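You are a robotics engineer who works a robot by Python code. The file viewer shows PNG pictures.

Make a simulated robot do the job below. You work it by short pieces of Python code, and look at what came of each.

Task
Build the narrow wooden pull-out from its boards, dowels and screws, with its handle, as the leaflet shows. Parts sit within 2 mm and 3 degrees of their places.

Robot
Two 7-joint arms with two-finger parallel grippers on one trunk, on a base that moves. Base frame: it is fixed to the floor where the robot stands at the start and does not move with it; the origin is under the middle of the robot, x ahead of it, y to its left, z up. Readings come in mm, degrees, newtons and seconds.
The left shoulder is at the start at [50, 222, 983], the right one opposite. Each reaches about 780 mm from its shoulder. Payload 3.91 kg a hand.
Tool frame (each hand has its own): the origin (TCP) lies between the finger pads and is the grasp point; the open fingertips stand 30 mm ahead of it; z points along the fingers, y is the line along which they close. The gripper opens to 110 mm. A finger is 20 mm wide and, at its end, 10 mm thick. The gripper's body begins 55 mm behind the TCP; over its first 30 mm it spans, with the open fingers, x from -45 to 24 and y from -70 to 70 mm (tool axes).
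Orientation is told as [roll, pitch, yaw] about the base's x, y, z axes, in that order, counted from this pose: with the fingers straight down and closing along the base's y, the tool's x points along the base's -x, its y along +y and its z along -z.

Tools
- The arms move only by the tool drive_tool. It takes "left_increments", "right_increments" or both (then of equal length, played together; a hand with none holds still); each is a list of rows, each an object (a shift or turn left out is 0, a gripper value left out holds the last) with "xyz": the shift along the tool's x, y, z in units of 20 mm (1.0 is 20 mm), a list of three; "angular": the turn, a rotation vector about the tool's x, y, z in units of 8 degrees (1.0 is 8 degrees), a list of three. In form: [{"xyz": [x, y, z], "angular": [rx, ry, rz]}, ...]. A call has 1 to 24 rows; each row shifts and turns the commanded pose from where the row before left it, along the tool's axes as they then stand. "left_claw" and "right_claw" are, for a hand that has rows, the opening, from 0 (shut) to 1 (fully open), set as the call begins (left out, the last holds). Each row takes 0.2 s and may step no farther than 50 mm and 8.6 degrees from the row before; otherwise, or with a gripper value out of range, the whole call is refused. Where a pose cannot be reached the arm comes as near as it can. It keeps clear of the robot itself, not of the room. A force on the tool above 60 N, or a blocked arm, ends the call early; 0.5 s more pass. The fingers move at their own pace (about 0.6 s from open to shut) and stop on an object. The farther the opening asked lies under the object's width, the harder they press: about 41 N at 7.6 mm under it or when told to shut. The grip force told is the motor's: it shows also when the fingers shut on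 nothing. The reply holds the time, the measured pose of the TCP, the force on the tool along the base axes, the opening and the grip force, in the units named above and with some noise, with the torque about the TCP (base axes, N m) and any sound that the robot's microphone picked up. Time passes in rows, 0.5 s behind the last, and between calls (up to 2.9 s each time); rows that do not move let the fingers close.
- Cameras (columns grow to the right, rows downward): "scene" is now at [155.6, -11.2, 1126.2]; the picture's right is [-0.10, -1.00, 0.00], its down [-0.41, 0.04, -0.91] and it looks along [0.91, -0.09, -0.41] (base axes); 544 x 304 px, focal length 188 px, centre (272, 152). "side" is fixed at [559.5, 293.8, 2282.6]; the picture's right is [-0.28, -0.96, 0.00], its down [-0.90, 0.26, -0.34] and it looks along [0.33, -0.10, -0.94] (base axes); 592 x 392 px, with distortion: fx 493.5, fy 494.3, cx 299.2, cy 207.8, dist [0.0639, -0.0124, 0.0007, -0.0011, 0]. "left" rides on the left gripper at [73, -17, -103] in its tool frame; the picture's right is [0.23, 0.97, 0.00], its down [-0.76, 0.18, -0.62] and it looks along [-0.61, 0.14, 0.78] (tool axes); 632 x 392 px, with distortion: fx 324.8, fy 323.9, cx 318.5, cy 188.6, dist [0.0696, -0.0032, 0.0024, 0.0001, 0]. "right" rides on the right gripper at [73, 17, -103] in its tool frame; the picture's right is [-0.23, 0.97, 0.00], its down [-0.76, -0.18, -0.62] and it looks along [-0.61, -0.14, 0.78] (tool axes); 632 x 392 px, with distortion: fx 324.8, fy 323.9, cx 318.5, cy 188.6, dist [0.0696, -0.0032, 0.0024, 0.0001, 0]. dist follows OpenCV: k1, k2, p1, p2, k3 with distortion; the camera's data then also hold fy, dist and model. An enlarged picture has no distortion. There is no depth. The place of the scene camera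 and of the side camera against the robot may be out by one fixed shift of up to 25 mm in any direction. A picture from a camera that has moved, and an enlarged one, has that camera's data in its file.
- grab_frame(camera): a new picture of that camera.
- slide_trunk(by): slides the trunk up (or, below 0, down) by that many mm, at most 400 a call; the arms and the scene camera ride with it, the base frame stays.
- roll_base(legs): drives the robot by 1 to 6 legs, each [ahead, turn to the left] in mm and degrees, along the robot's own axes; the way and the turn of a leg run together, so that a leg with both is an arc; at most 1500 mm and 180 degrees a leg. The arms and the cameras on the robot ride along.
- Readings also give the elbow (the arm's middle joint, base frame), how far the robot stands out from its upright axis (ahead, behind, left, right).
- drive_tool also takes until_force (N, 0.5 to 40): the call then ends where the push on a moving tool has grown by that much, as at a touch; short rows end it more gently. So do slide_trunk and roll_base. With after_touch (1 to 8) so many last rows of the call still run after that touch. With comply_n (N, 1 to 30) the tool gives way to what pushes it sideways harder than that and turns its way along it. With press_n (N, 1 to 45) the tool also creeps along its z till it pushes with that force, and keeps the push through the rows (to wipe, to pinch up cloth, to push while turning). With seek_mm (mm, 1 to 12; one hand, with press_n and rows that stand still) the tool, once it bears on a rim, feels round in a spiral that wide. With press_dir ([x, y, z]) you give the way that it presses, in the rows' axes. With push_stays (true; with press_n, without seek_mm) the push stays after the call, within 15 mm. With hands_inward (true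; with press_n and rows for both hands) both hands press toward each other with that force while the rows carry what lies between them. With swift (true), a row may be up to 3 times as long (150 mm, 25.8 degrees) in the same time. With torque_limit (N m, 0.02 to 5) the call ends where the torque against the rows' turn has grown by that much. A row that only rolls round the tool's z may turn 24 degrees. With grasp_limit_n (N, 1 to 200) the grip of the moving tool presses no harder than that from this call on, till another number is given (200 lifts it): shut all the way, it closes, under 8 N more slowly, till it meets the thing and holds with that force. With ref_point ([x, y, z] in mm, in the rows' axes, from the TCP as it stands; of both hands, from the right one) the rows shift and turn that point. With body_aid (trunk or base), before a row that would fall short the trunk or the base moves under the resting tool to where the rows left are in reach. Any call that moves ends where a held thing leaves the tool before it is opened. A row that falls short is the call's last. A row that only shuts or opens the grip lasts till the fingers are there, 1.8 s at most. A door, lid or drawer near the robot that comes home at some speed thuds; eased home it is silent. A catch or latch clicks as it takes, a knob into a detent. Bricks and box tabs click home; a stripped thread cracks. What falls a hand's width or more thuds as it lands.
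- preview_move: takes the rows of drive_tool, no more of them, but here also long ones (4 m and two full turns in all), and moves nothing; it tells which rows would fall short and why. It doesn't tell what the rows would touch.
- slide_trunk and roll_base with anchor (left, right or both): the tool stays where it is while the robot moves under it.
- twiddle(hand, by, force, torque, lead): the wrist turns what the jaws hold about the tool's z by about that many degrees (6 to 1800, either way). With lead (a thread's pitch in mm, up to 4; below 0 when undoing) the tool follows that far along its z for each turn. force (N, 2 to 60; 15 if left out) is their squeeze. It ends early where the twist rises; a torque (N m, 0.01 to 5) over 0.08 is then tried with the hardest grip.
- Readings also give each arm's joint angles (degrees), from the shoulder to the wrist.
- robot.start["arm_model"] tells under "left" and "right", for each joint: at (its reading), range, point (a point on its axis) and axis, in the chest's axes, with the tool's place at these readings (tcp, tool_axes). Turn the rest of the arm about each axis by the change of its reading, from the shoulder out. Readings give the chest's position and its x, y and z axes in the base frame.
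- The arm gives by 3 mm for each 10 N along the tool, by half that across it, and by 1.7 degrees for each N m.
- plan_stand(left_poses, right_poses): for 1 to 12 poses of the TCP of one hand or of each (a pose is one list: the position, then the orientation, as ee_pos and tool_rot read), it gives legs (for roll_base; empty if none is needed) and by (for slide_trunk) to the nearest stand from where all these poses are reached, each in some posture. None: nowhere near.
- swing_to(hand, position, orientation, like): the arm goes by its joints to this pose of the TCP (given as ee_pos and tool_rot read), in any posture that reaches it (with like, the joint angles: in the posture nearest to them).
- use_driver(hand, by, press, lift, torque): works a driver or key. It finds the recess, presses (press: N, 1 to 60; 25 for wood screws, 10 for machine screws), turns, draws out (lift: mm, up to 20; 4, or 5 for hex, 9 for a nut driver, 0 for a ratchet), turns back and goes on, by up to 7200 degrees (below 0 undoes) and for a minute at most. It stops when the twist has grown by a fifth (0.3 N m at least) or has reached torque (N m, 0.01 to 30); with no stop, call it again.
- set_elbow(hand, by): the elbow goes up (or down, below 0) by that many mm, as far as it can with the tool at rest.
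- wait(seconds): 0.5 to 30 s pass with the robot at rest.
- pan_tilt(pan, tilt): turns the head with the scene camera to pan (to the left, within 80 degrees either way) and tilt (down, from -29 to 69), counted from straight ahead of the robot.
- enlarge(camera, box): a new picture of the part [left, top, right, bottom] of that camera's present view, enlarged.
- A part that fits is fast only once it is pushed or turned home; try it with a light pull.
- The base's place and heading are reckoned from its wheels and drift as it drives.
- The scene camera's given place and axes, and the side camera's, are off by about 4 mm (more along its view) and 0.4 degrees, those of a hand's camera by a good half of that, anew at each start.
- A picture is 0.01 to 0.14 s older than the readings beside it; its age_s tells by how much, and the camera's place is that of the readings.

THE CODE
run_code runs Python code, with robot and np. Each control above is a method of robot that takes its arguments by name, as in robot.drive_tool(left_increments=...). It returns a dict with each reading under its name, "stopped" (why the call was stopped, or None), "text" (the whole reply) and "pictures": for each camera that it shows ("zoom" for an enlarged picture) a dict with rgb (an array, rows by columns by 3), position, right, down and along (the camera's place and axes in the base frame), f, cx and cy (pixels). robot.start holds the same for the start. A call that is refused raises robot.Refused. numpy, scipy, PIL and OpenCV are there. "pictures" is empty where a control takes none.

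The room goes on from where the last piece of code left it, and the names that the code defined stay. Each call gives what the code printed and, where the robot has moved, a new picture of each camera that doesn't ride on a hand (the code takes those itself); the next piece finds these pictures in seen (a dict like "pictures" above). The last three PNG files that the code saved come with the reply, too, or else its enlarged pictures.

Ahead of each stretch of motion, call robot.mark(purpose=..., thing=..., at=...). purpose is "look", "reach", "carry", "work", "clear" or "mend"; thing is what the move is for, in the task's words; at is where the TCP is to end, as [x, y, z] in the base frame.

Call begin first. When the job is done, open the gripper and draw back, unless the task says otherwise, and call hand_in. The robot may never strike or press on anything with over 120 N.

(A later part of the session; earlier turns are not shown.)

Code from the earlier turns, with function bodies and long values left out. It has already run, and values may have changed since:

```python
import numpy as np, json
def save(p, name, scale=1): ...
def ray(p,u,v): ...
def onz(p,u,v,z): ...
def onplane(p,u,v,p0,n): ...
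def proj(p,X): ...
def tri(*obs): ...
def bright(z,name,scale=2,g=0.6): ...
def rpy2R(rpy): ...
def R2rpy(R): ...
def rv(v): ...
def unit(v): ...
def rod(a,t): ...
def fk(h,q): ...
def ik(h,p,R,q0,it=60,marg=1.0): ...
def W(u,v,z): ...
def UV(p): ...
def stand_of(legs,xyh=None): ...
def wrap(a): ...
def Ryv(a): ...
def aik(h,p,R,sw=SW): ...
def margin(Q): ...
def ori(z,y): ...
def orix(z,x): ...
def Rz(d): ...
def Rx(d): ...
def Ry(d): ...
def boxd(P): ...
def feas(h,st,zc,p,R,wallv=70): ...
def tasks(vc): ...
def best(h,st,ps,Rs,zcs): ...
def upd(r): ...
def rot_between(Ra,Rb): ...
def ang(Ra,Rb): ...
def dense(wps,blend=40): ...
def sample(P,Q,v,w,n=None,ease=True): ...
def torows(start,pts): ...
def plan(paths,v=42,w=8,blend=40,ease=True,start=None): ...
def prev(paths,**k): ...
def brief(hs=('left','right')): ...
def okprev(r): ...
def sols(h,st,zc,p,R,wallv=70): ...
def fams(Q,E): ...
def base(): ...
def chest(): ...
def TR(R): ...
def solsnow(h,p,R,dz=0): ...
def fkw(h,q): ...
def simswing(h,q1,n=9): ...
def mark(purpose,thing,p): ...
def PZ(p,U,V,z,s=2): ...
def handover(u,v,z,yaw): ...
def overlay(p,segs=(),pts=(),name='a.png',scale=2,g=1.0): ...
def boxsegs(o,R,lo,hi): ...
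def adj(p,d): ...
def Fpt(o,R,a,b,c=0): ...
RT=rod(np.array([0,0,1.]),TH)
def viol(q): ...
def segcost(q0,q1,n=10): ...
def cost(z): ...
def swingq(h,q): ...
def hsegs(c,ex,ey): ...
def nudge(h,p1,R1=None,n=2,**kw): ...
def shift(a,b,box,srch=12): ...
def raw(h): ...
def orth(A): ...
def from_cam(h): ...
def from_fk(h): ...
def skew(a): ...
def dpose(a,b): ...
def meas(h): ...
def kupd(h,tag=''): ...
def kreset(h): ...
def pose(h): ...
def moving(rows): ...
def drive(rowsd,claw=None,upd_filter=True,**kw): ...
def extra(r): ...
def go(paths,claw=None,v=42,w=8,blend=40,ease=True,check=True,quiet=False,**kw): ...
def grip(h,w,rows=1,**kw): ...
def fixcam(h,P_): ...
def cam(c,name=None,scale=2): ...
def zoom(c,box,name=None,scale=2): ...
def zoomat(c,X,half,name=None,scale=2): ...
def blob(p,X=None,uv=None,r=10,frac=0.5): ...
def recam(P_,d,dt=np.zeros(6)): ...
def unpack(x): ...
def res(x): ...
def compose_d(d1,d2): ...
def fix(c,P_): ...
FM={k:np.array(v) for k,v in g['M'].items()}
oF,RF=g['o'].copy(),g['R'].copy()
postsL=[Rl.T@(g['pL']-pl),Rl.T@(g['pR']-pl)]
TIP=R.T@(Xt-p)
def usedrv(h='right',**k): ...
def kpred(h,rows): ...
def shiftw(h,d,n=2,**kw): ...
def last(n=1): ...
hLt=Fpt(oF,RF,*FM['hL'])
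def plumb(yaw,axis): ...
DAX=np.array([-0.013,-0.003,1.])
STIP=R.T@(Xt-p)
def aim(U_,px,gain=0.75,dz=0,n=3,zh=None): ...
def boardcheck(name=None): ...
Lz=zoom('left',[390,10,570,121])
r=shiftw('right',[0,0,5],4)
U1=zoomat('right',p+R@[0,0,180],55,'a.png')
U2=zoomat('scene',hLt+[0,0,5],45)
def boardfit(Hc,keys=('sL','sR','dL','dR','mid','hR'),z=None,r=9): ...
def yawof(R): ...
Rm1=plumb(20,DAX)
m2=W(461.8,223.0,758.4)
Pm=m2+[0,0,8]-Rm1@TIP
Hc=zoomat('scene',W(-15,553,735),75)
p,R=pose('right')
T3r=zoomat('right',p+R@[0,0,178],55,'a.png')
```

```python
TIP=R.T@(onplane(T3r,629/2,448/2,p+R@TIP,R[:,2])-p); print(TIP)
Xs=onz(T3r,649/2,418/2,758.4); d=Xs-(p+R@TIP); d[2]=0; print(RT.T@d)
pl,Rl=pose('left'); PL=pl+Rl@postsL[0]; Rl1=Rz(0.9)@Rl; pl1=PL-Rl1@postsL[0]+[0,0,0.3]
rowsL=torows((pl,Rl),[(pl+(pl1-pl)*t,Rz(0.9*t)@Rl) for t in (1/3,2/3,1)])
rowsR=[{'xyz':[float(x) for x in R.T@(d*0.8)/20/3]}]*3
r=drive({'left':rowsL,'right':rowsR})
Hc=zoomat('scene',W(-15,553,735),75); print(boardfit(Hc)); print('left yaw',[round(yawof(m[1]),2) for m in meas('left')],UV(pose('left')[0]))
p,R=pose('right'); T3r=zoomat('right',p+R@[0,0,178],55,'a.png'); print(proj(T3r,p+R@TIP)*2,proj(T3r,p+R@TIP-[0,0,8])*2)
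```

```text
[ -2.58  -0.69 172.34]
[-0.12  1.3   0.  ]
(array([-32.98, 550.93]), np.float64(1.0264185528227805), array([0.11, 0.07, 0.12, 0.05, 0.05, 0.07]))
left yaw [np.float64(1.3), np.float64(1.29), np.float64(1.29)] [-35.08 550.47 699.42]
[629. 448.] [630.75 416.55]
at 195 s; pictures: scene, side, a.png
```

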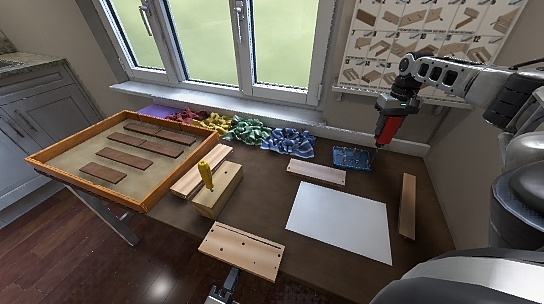

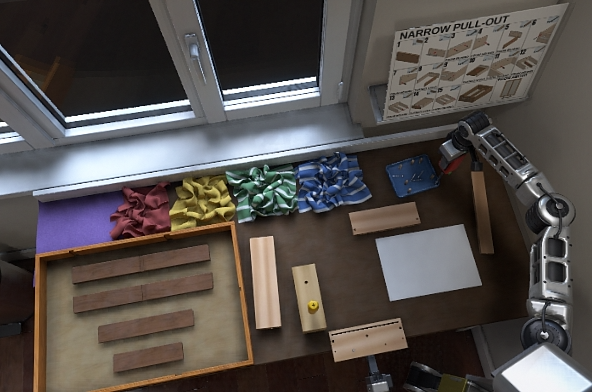

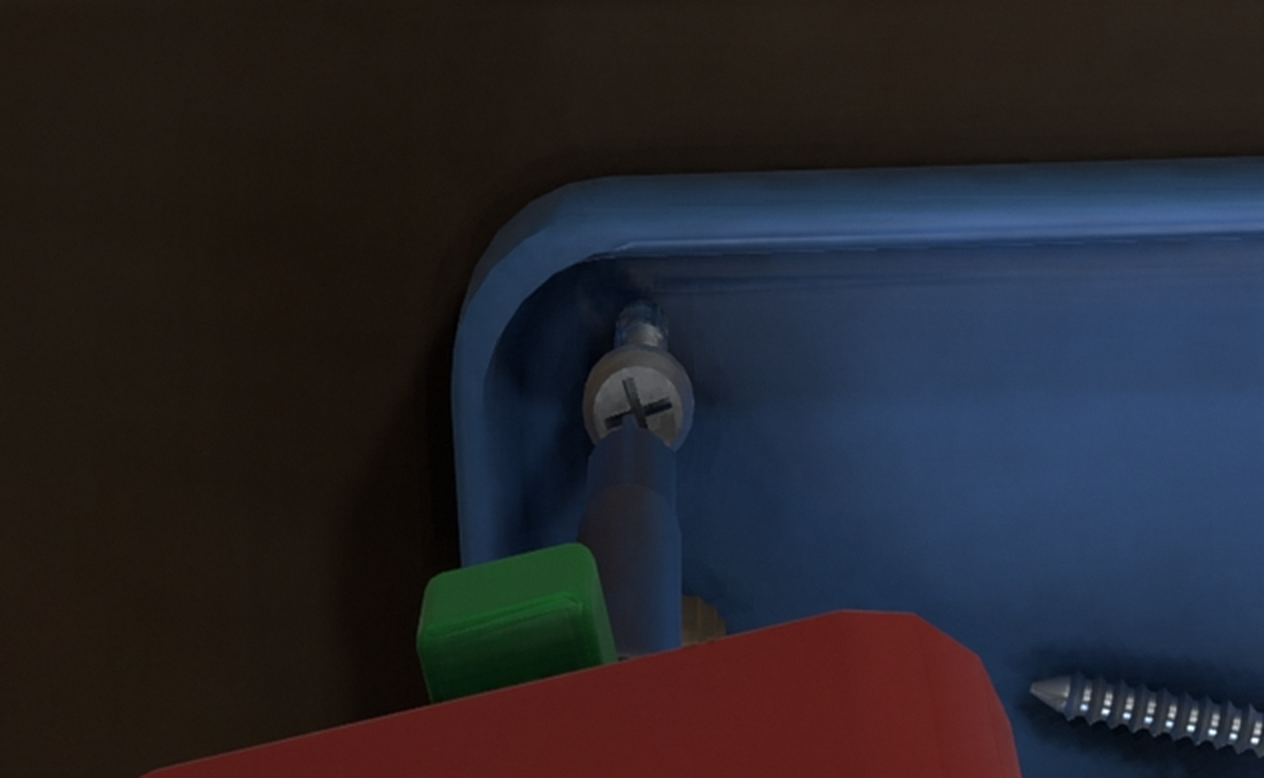

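```python
mark('work','handle screw 2 (onto the magnetic bit)',p+[0,0,12])
r=usedrv(by=90,press=5,lift=20)
p,R=pose('right'); T4r=zoomat('right',p+R@[0,0,195],55,'a.png')
```

```text
>> turned: 0.0
stopped: None t 233.3
right: uvz [465.69 225.37 949.21] z_ax [-0.03  0.01 -1.  ] x_ax [-0.69  0.72  0.02] F [ 0.3   0.03 -2.8 ] T [-0.02 -0.    0.01] w 41.7 g 40.5
    q [61.4, 79.3, -60.0, 44.7, 85.9, -89.1, 66.0] elbow [ 194.38  147.04 1152.3 ]
at 233 s; pictures: scene, side, a.png
```

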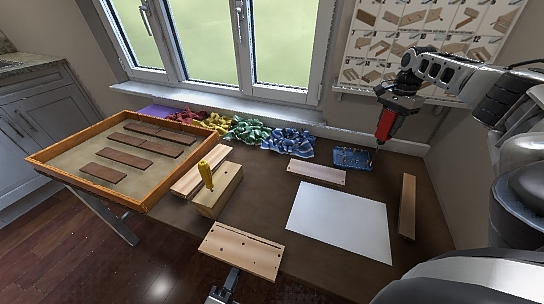

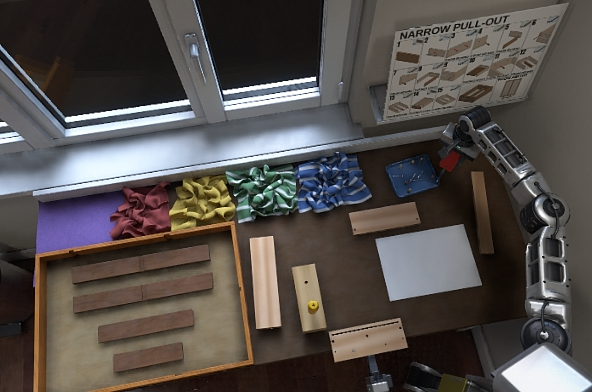

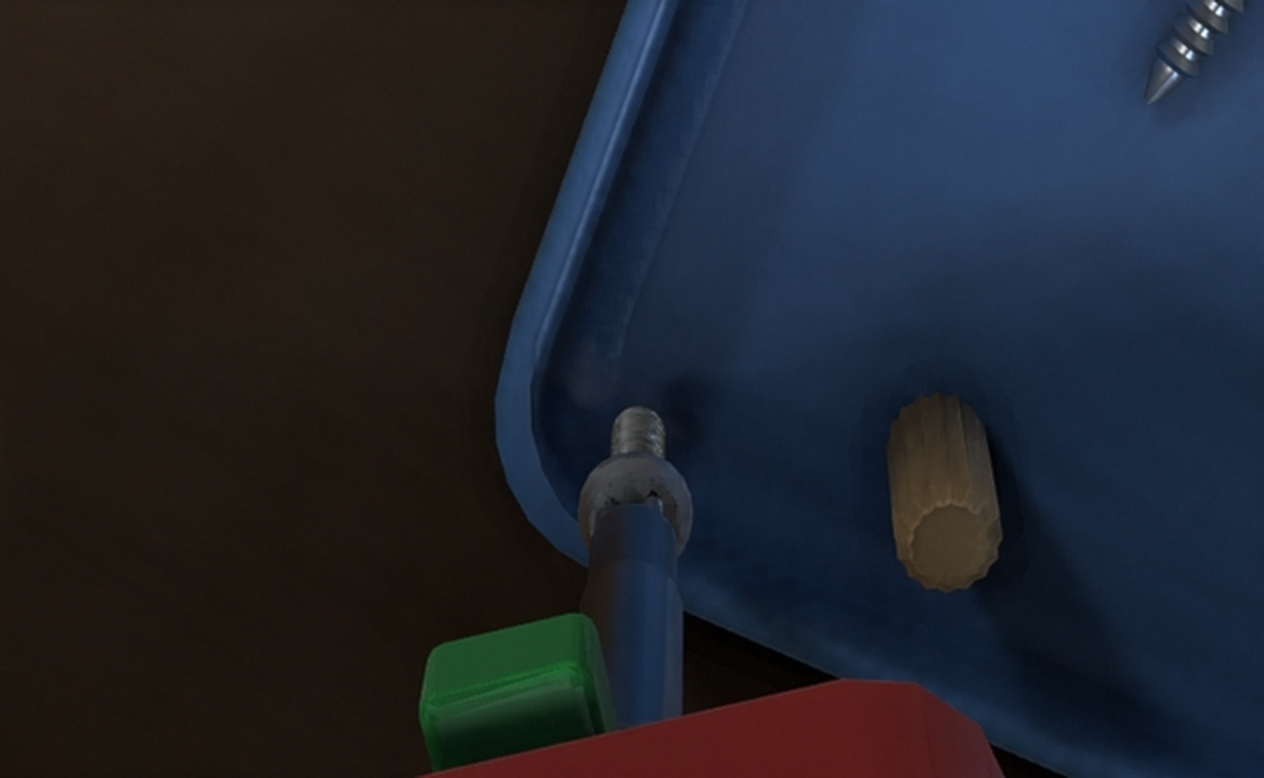

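```python
S0=STIP.copy(); STIP=R.T@(onplane(T4r,638/2,432/2,p+R@STIP,R[:,2])-p); print(S0,STIP); TIP=TIP+(STIP-S0)*0.85
DAX=unit(STIP-[-0.3,0,0])
t,th,e=boardfit(Hc); oF=W(t[0],t[1],744.9); RF=TR(Rz(th)); hLt=Fpt(oF,RF,*FM['hL']); hRt=Fpt(oF,RF,*FM['hR'])
Rs=plumb(50,DAX); Ps=hRt+[0,0,6]-Rs@STIP
mark('carry','handle screw 2 (step 3)',Ps)
go({'right':[p+[0,0,45],(Ps+RT@[40,-15,50],Rs),(Ps+[0,0,25],Rs),(Ps,Rs)]},v=32,w=6,blend=22)
p,R=pose('right'); U1=zoomat('right',p+R@[0,0,195],55,'a.png'); T=p+R@STIP; print('tip h',T[2]-hRt[2],'target px',proj(U1,[T[0],T[1],hRt[2]])*2,'hole px',proj(U1,hRt)*2)
```

```text
[ -2.01  -0.25 194.3 ] [ -3.15  -0.29 194.3 ]
right: uvz [-12.57 503.19 945.43] z_ax [-0.01 -0.01 -1.  ] x_ax [-0.64 -0.77  0.01] F [ 0.13 -0.29 -3.2 ] T [ 0.01  0.06 -0.01] w 41.7 g 41.4
    q [65.8, 45.7, -74.8, 133.6, 76.8, -99.4, 90.4] elbow [ 195.    307.31 1093.4 ]
tip h 6.209230413585374 target px [638.82 410.65] hole px [630.33 419.91]
at 238 s; pictures: scene, side, a.png
```

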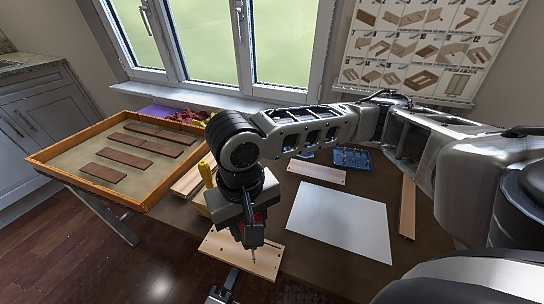

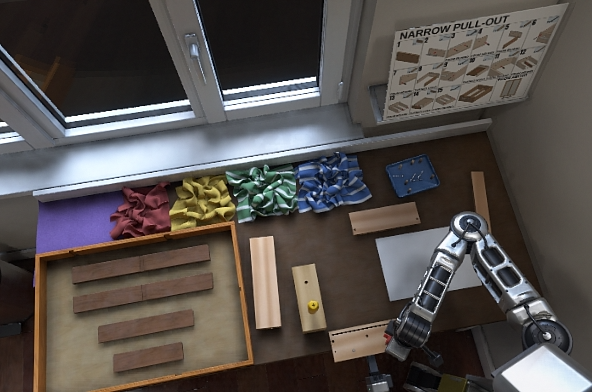

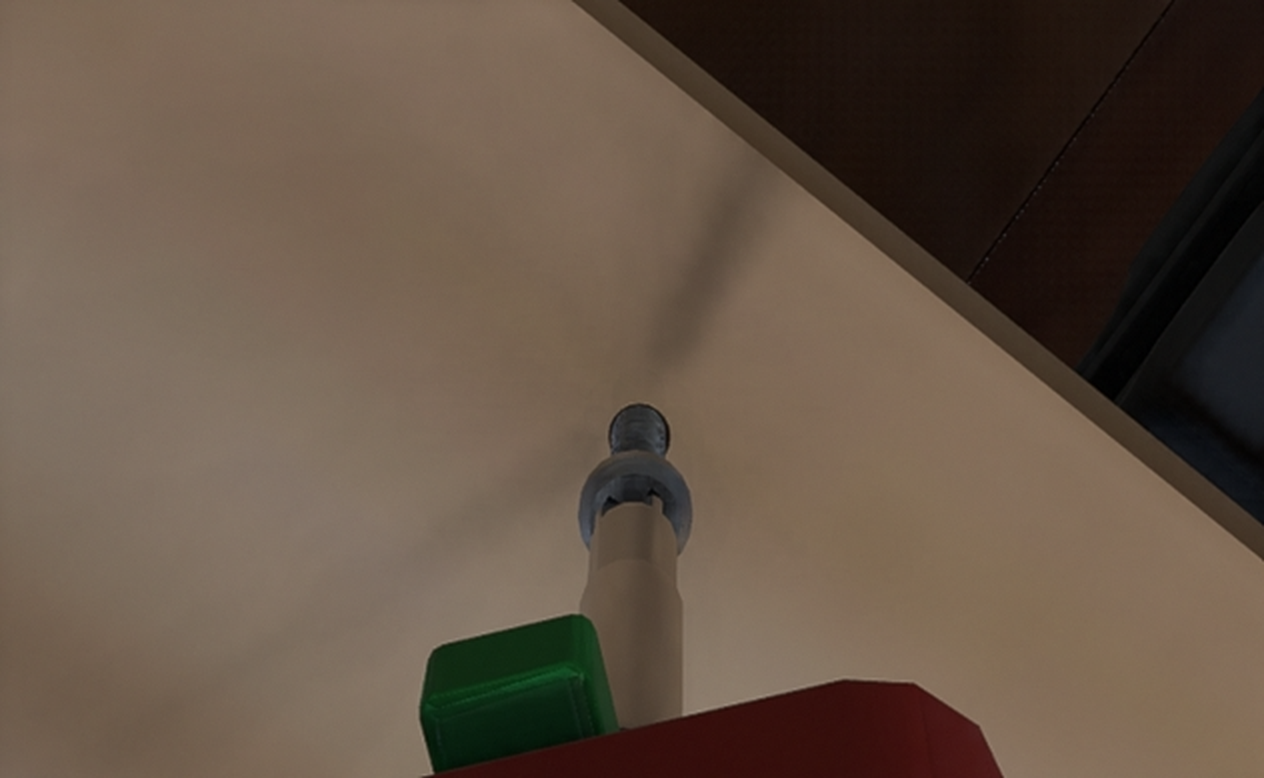

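```python
brief()
```

```text
left: uvz [-35.08 550.47 699.42] z_ax [ 1.    0.02 -0.  ] x_ax [-0.02  1.    0.  ] F [0.8  0.08 1.3 ] T [ 0.03 -0.02 -0.01] w 10.9 g 40.4
    q [26.0, 10.0, -104.2, 58.0, -111.0, -49.8, 64.2] elbow [-408.36  620.62  909.5 ]
right: uvz [-12.57 503.19 945.43] z_ax [-0.01 -0.01 -1.  ] x_ax [-0.64 -0.77  0.01] F [ 0.13 -0.29 -3.2 ] T [ 0.01  0.06 -0.01] w 41.7 g 41.4
    q [65.8, 45.7, -74.8, 133.6, 76.8, -99.4, 90.4] elbow [ 195.    307.31 1093.4 ]
at 238 s; pictures: none, as the robot has not moved
```

```python
p,R=pose('right'); U1=zoomat('right',p+R@[0,0,195],55,'a.png'); T=p+R@STIP; print('tip h',T[2]-hRt[2],'target px',proj(U1,[T[0],T[1],hRt[2]])*2, 'tip px',proj(U1,T)*2)
Hc=zoomat('scene',W(-15,553,735),75,'b.png')
```

```text
tip h 6.209230413585374 target px [638.82 410.65] tip px [638. 432.]
at 238 s; pictures: a.png, b.png
```

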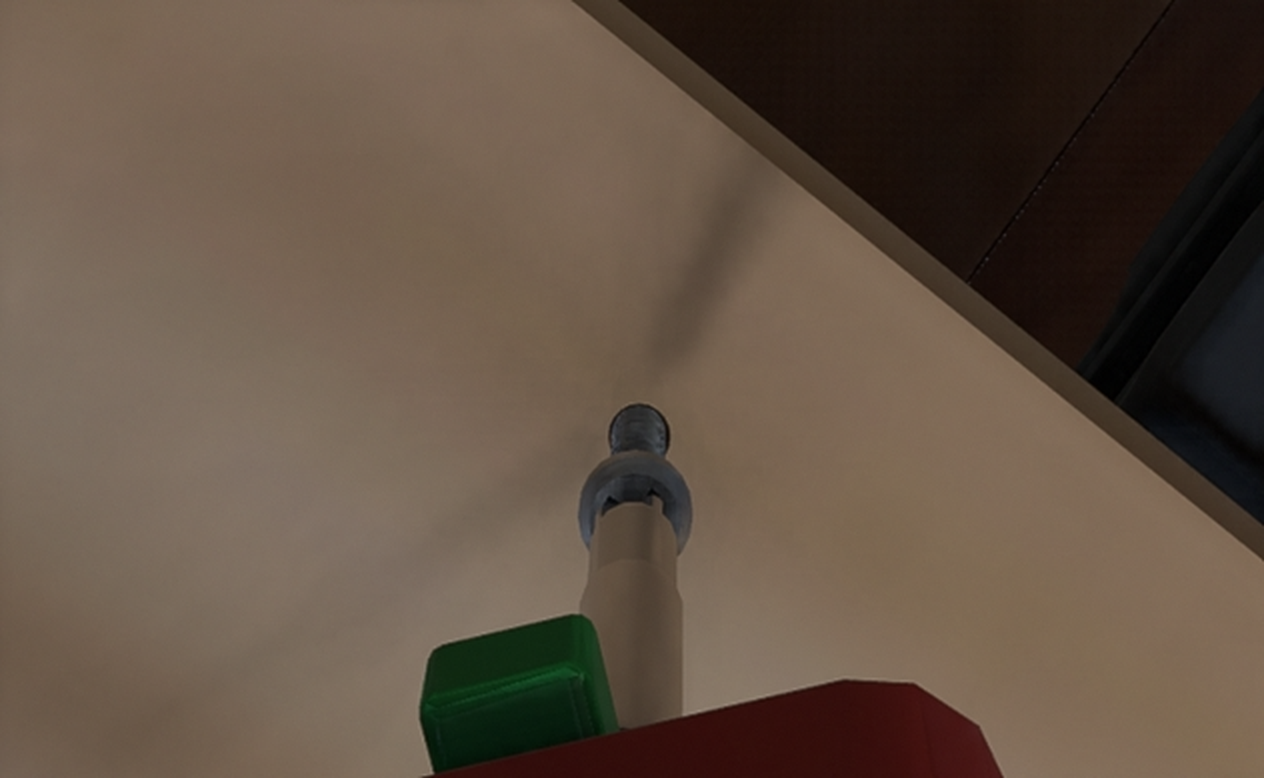

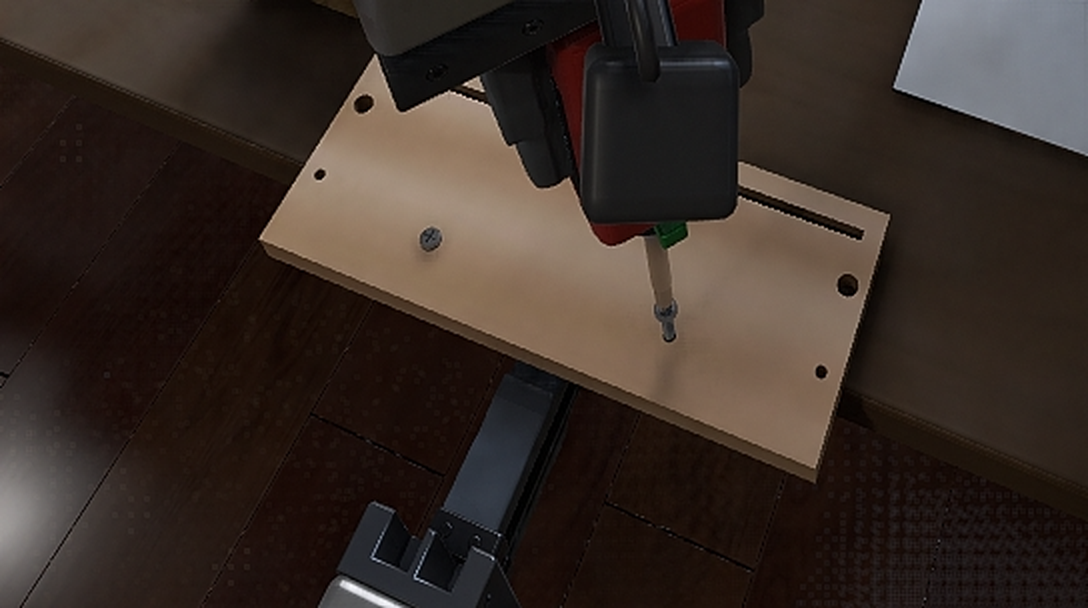

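```python
p,R=pose('right'); mark('carry','second handle screw',p+[0,0,-24])
U1=aim(U1,(640,434),zh=hRt[2],dz=-3,gain=0.85)
Hc=zoomat('scene',hRt,25,'b.png')
```

```text
offset [ 1.28  1.07 -6.21]
tip h 3.1583820995384713 target px [638.4  421.06]
at 239 s; pictures: scene, side, a.png, b.png
```

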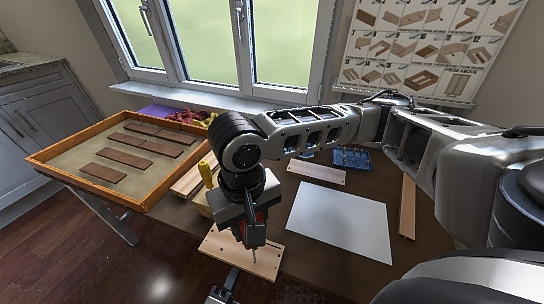

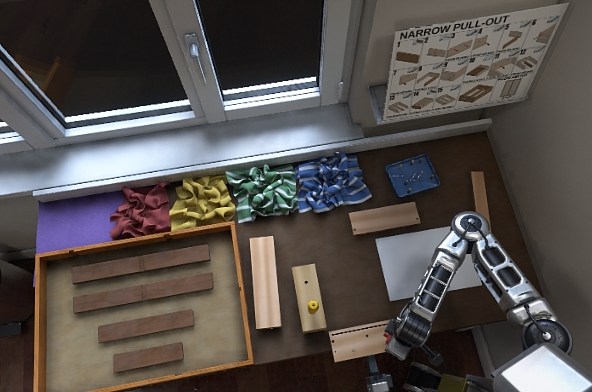

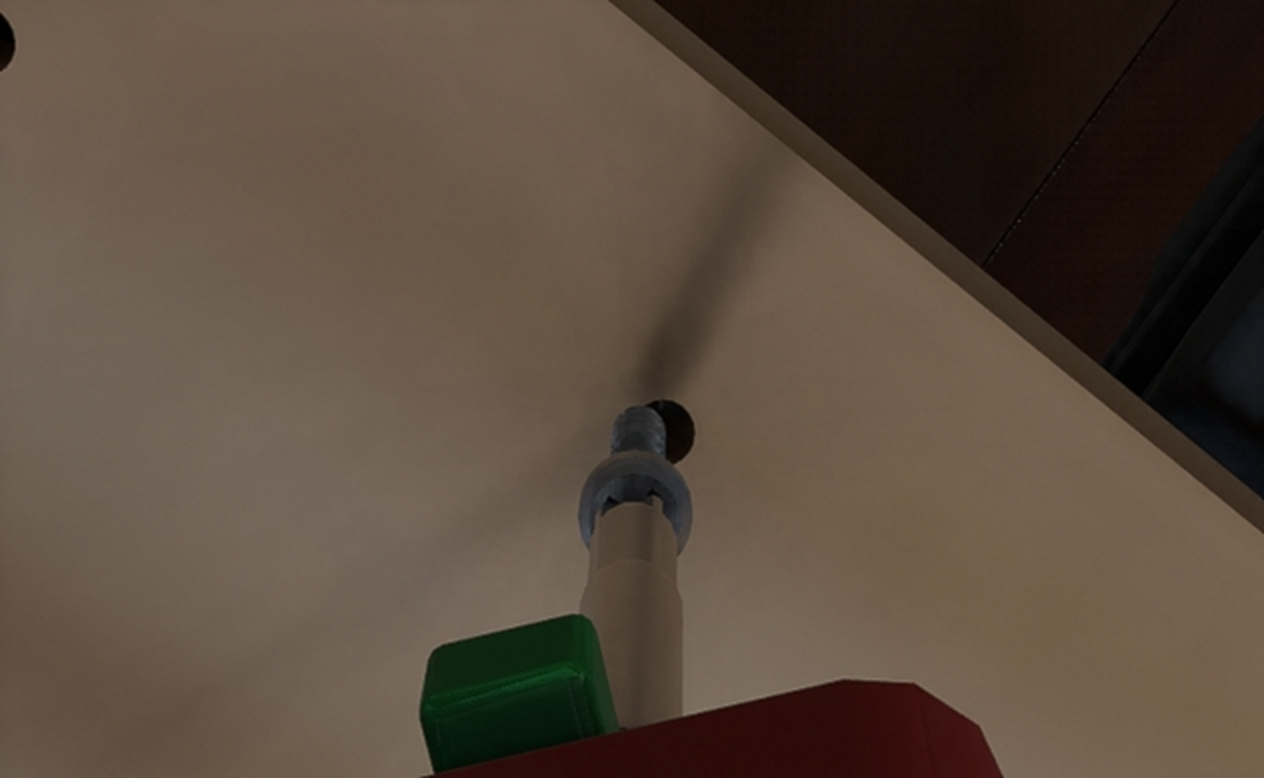

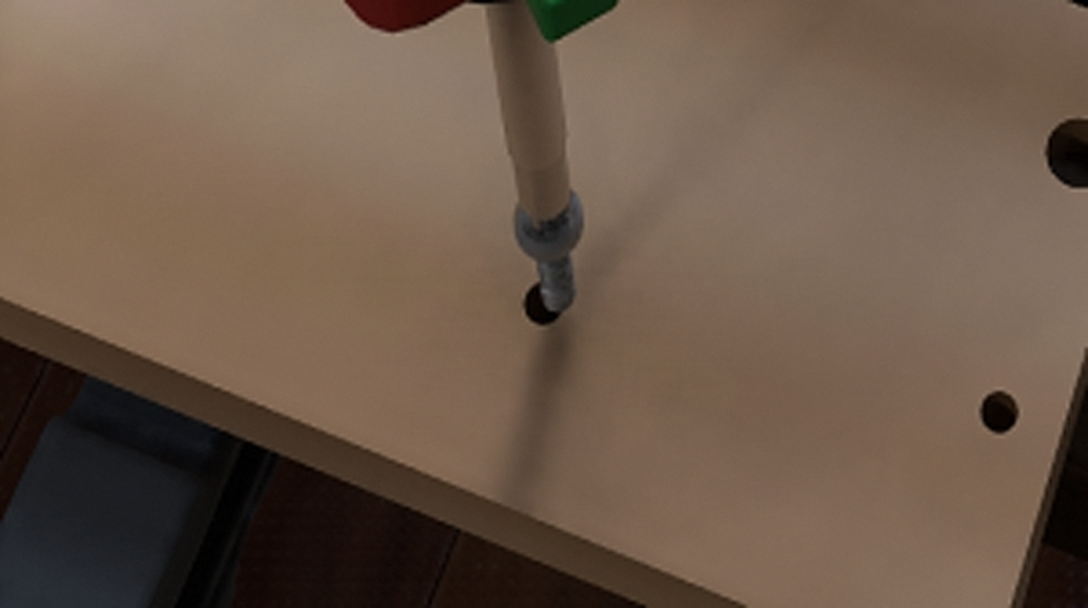

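```python
U1=aim(U1,(664,432),zh=hRt[2],dz=-0.5,gain=0.8)
Hc=zoomat('scene',hRt,25,'b.png')
```

```text
offset [-0.54  2.   -3.16]
tip h 2.565754345363871 target px [638.29 423.07]
at 240 s; pictures: scene, side, a.png, b.png
```

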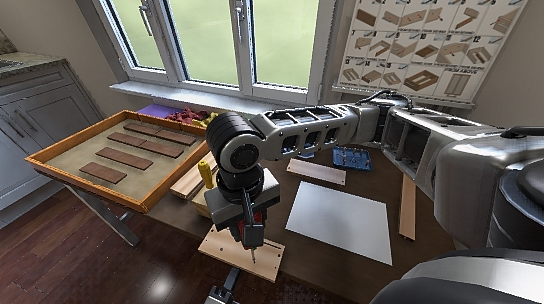

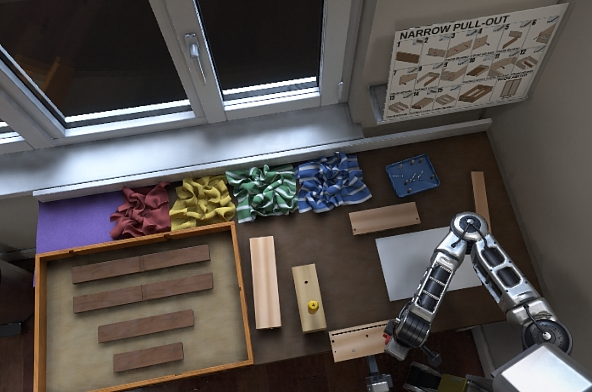

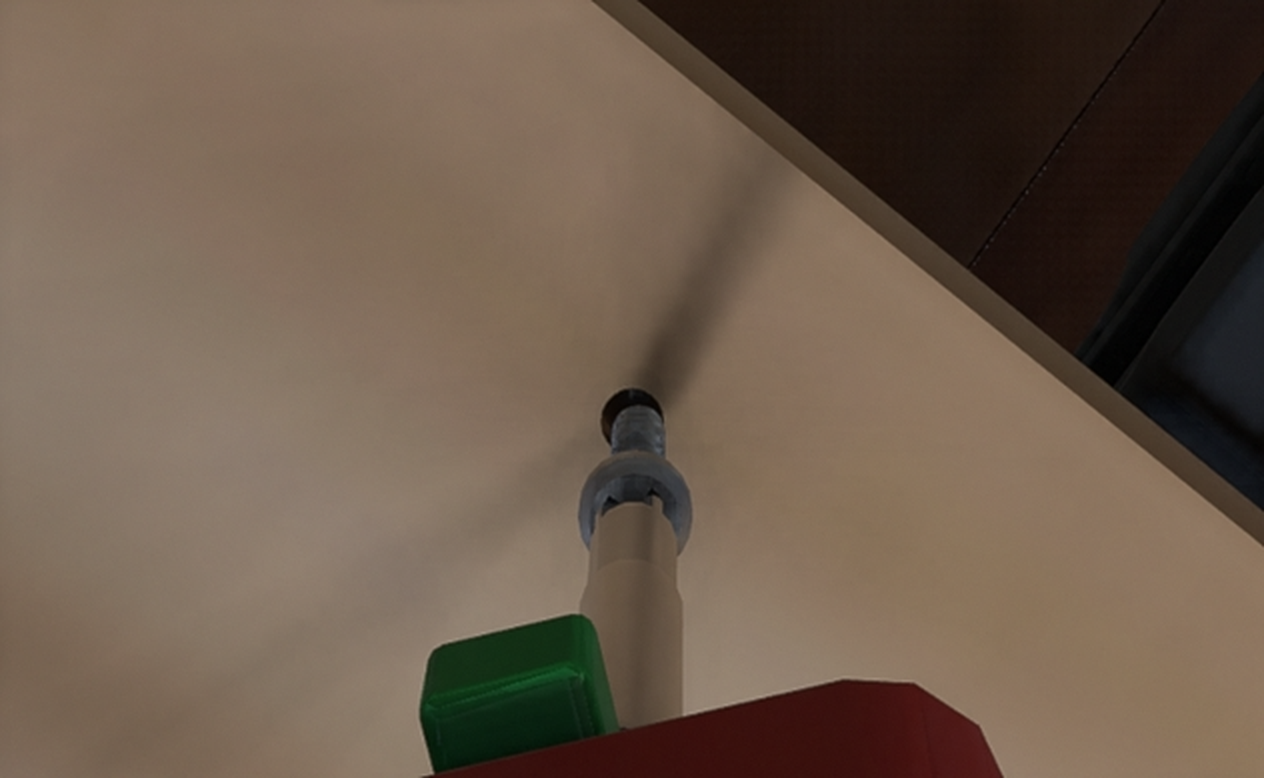

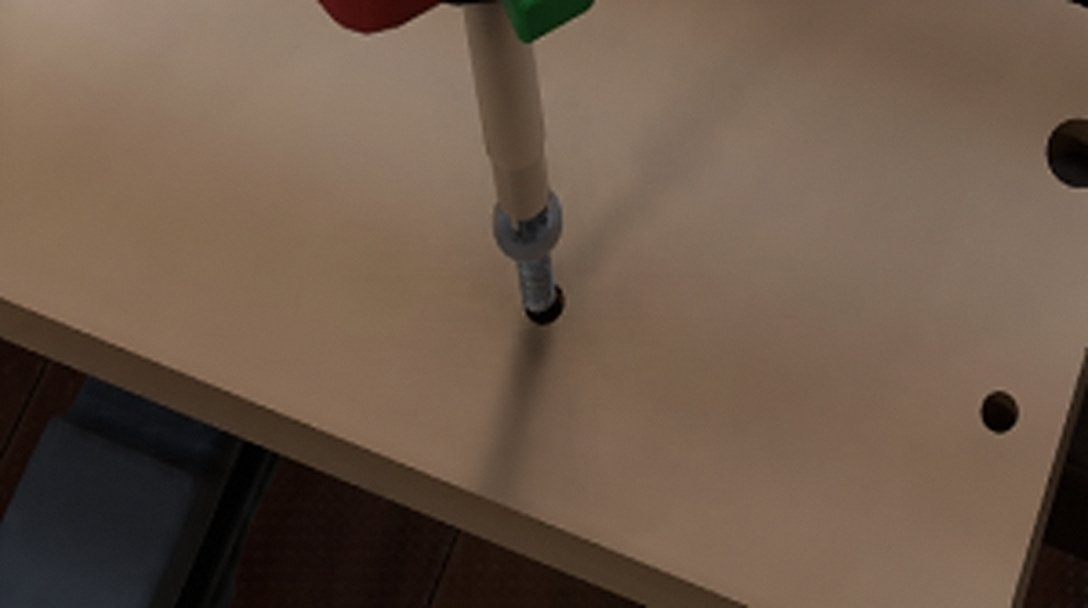

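```python
p,R=pose('right'); Xh=onz(U1,632/2,420/2,hRt[2]); d=Xh-(p+R@STIP); print(RT.T@d); d[2]=0
r=shiftw('right',d*0.8+[0,0,-7],8,until_force=2.5); brief(['right'])
if not r['stopped']:
    r=shiftw('right',[0,0,-16],8,until_force=2.5); brief(['right'])
p,R=pose('right'); print('tip h',(p+R@STIP)[2]-hRt[2])
U1=zoomat('right',p+R@[0,0,185],55,'a.png'); Hc=zoomat('scene',hRt,25,'b.png')
```

```text
[ 0.11 -0.51 -2.57]
right: uvz [-11.16 503.46 934.22] z_ax [-0.01 -0.01 -1.  ] x_ax [-0.64 -0.77  0.01] F [-0.27 -0.33 -4.3 ] T [-0.01  0.01  0.  ] w 41.7 g 40.7
    q [64.4, 46.0, -75.8, 132.9, 74.7, -98.3, 89.4] elbow [ 196.38  304.43 1088.2 ]
STOPPED stopped in row 8 (right hand): the force on the tool changed by as much as was asked; the 
right: uvz [-10.76 503.88 923.91] z_ax [-0.01 -0.01 -1.  ] x_ax [-0.64 -0.77  0.01] F [-0.13 -0.72 -1.8 ] T [ 0.01  0.   -0.05] w 41.7 g 40.3
    q [63.1, 46.1, -76.8, 132.3, 72.6, -97.2, 88.8] elbow [ 195.    299.88 1083.4 ]
tip h -15.310125500834829
at 244 s; pictures: scene, side, a.png, b.png
```

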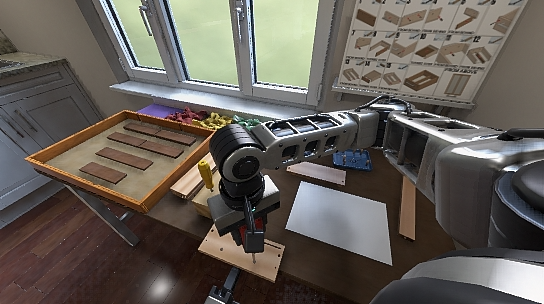

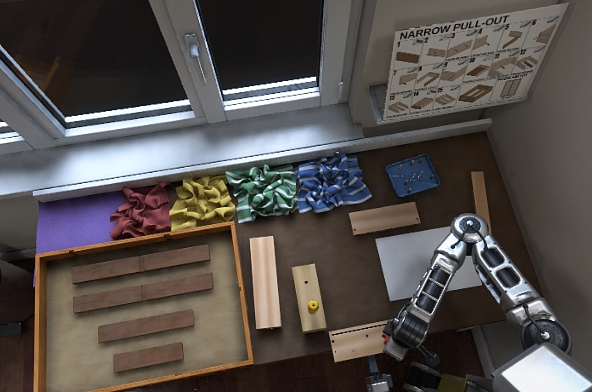

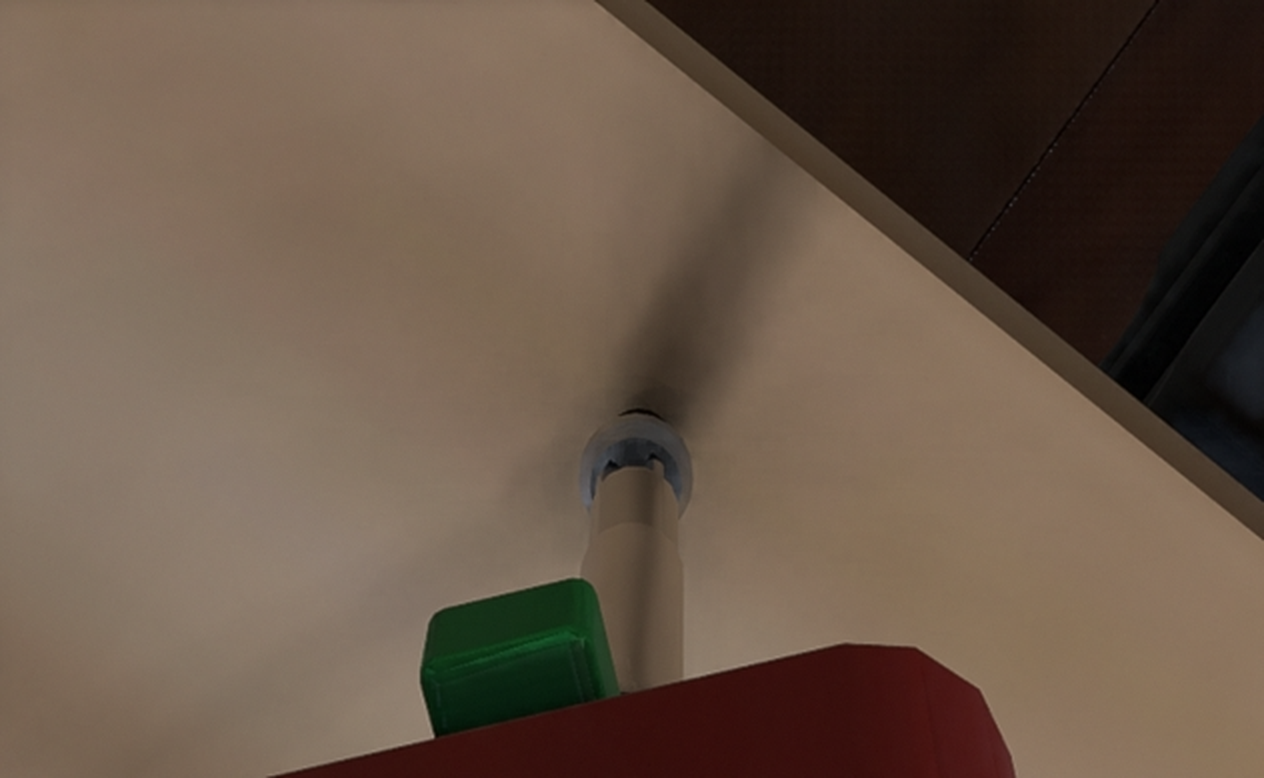

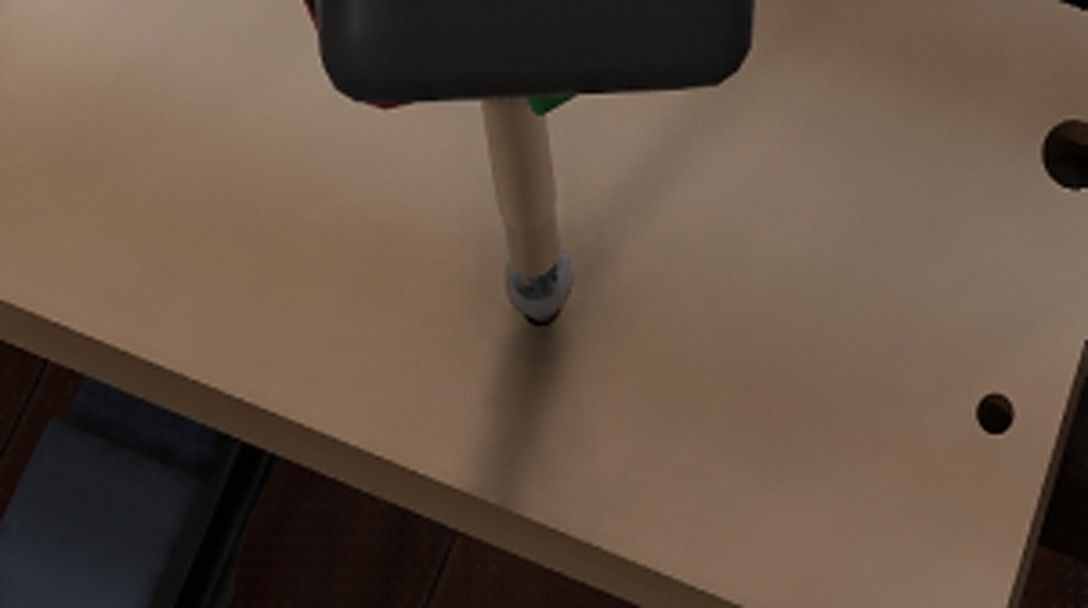

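```python
L0=cam('left','a.png'); 
L1=zoomat('left',hRt+[0,0,-22],60,'b.png'); L2=zoomat('left',hLt+[0,0,-22],60,'c.png')
brief()
```

```text
left: uvz [-35.08 550.47 699.42] z_ax [ 1.    0.02 -0.  ] x_ax [-0.02  1.    0.  ] F [-0.37  0.77  0.1 ] T [0.08 0.03 0.  ] w 10.9 g 40.5
    q [26.0, 10.0, -104.2, 58.0, -110.9, -49.7, 64.2] elbow [-408.36  620.62  909.5 ]
right: uvz [-10.76 503.88 923.91] z_ax [-0.01 -0.01 -1.  ] x_ax [-0.64 -0.77  0.01] F [-0.13 -0.72 -1.8 ] T [ 0.01  0.   -0.05] w 41.7 g 40.3
    q [63.1, 46.1, -76.8, 132.3, 72.6, -97.2, 88.8] elbow [ 195.    299.88 1083.4 ]
at 244 s; pictures: a.png, b.png, c.png
```

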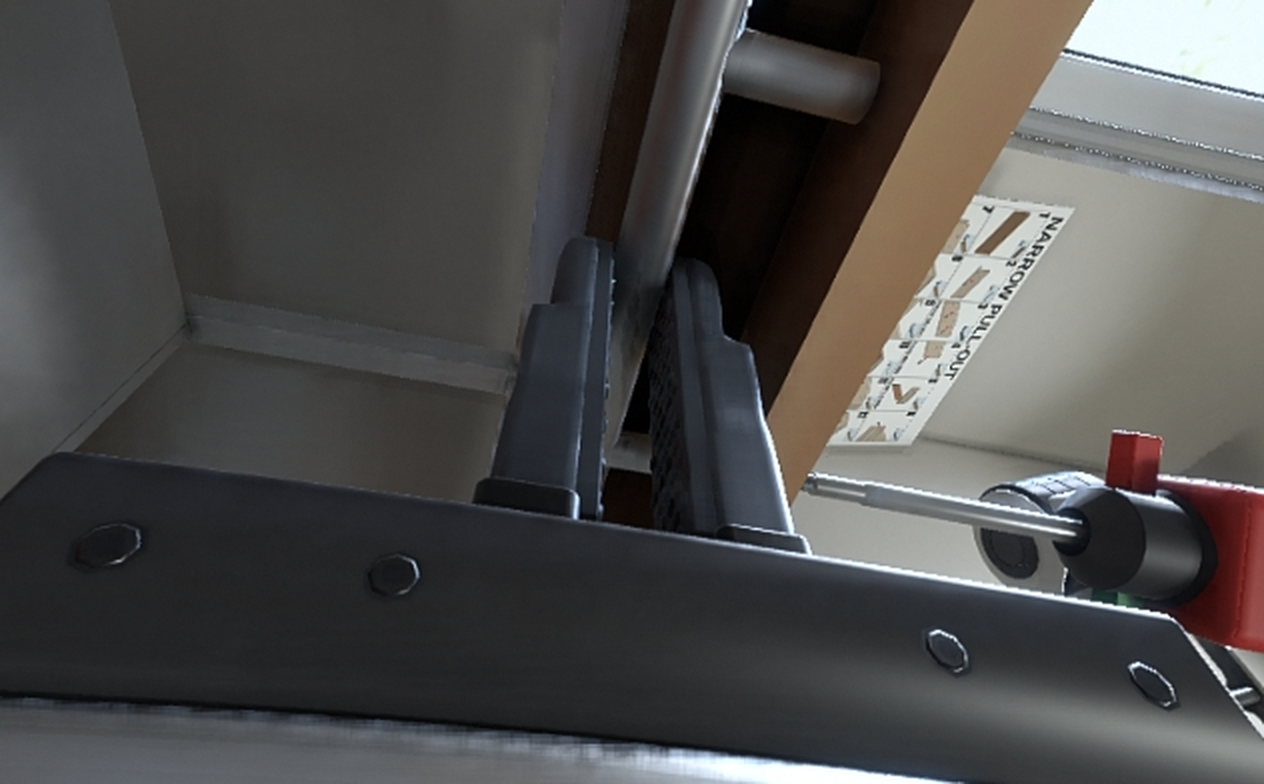

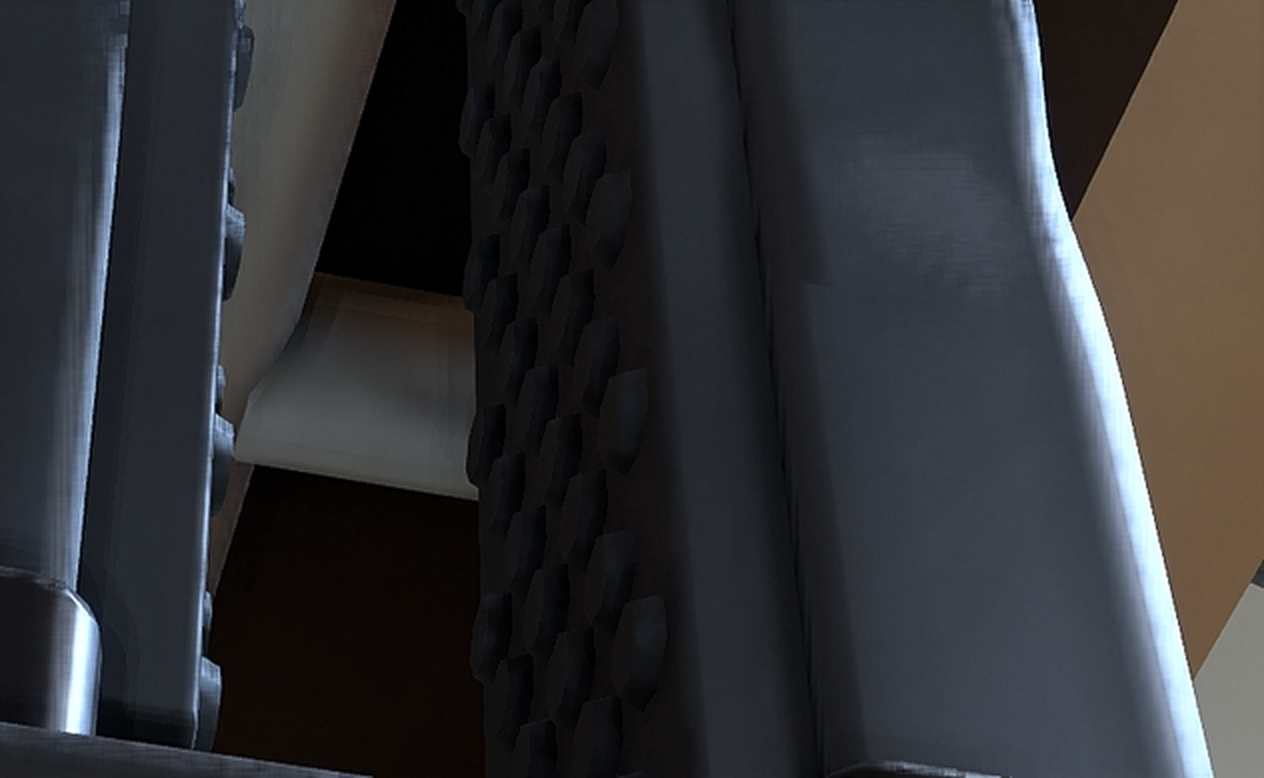

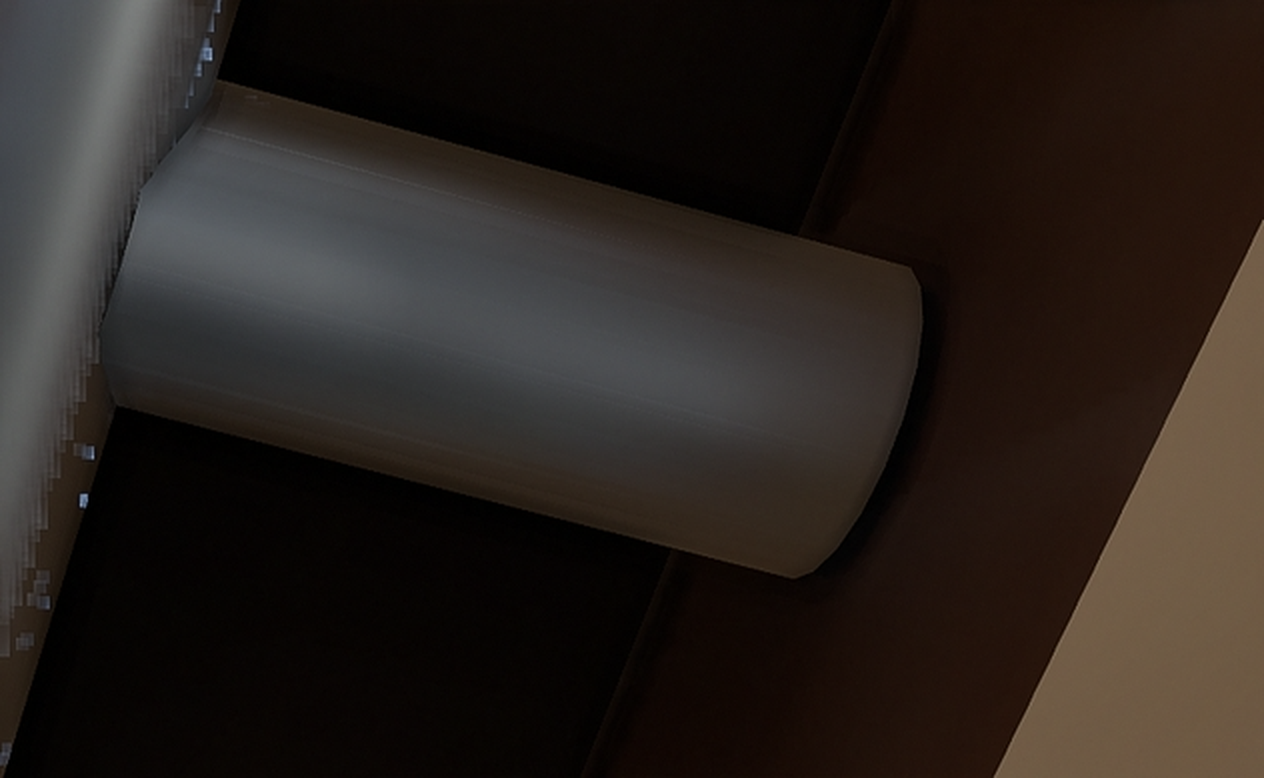

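```python
p,R=pose('right'); T=p+R@STIP; print('screw tip',UV(T),'hRt',UV(hRt),'hLt',UV(hLt))
for nm,Lz,h in (('R',L1,hRt),('L',L2,hLt)):
    for dz in (-15,-25,-30,-35,-39):
        print(nm,dz,proj(Lz,h+[0,0,dz])*2, 'du+1',proj(Lz,h+RT@np.array([1,0,dz]))*2-proj(Lz,h+[0,0,dz])*2)
```

```text
screw tip [-10.5  504.5  729.59] hRt [-11.2  503.31 744.9 ] hLt [-12.92 599.3  744.9 ]
R -15 [762.44 412.59] du+1 [ -1.68 -13.4 ]
R -25 [577.54 381.75] du+1 [ -0.87 -13.37]
R -30 [483.99 366.15] du+1 [ -0.45 -13.35]
R -35 [389.7  350.42] du+1 [ -0.03 -13.33]
R -39 [313.72 337.75] du+1 [  0.32 -13.32]
L -15 [822.43 433.41] du+1 [-7.74 -7.57]
L -25 [553.97 364.8 ] du+1 [-6.05 -7.2 ]
L -30 [417.36 329.88] du+1 [-5.17 -7.01]
L -35 [279.13 294.55] du+1 [-4.27 -6.81]
L -39 [167.36 265.98] du+1 [-3.54 -6.65]
at 244 s; pictures: none, as the robot has not moved
```

```python
L3=zoomat('left',hRt+[0,0,15],130,'a.png')
p,R=pose('right')
for dz in (-35,-25,0,10,30,50,70): print(dz,proj(L3,T+[0,0,15.3+dz])*2)
```

```text
-35 [223.03 309.22]
-25 [310.35 323.88]
0 [522.73 359.54]
10 [605.39 373.43]
30 [766.97 400.56]
50 [923.71 426.88]
70 [1075.85  452.42]
at 244 s; pictures: a.png
```

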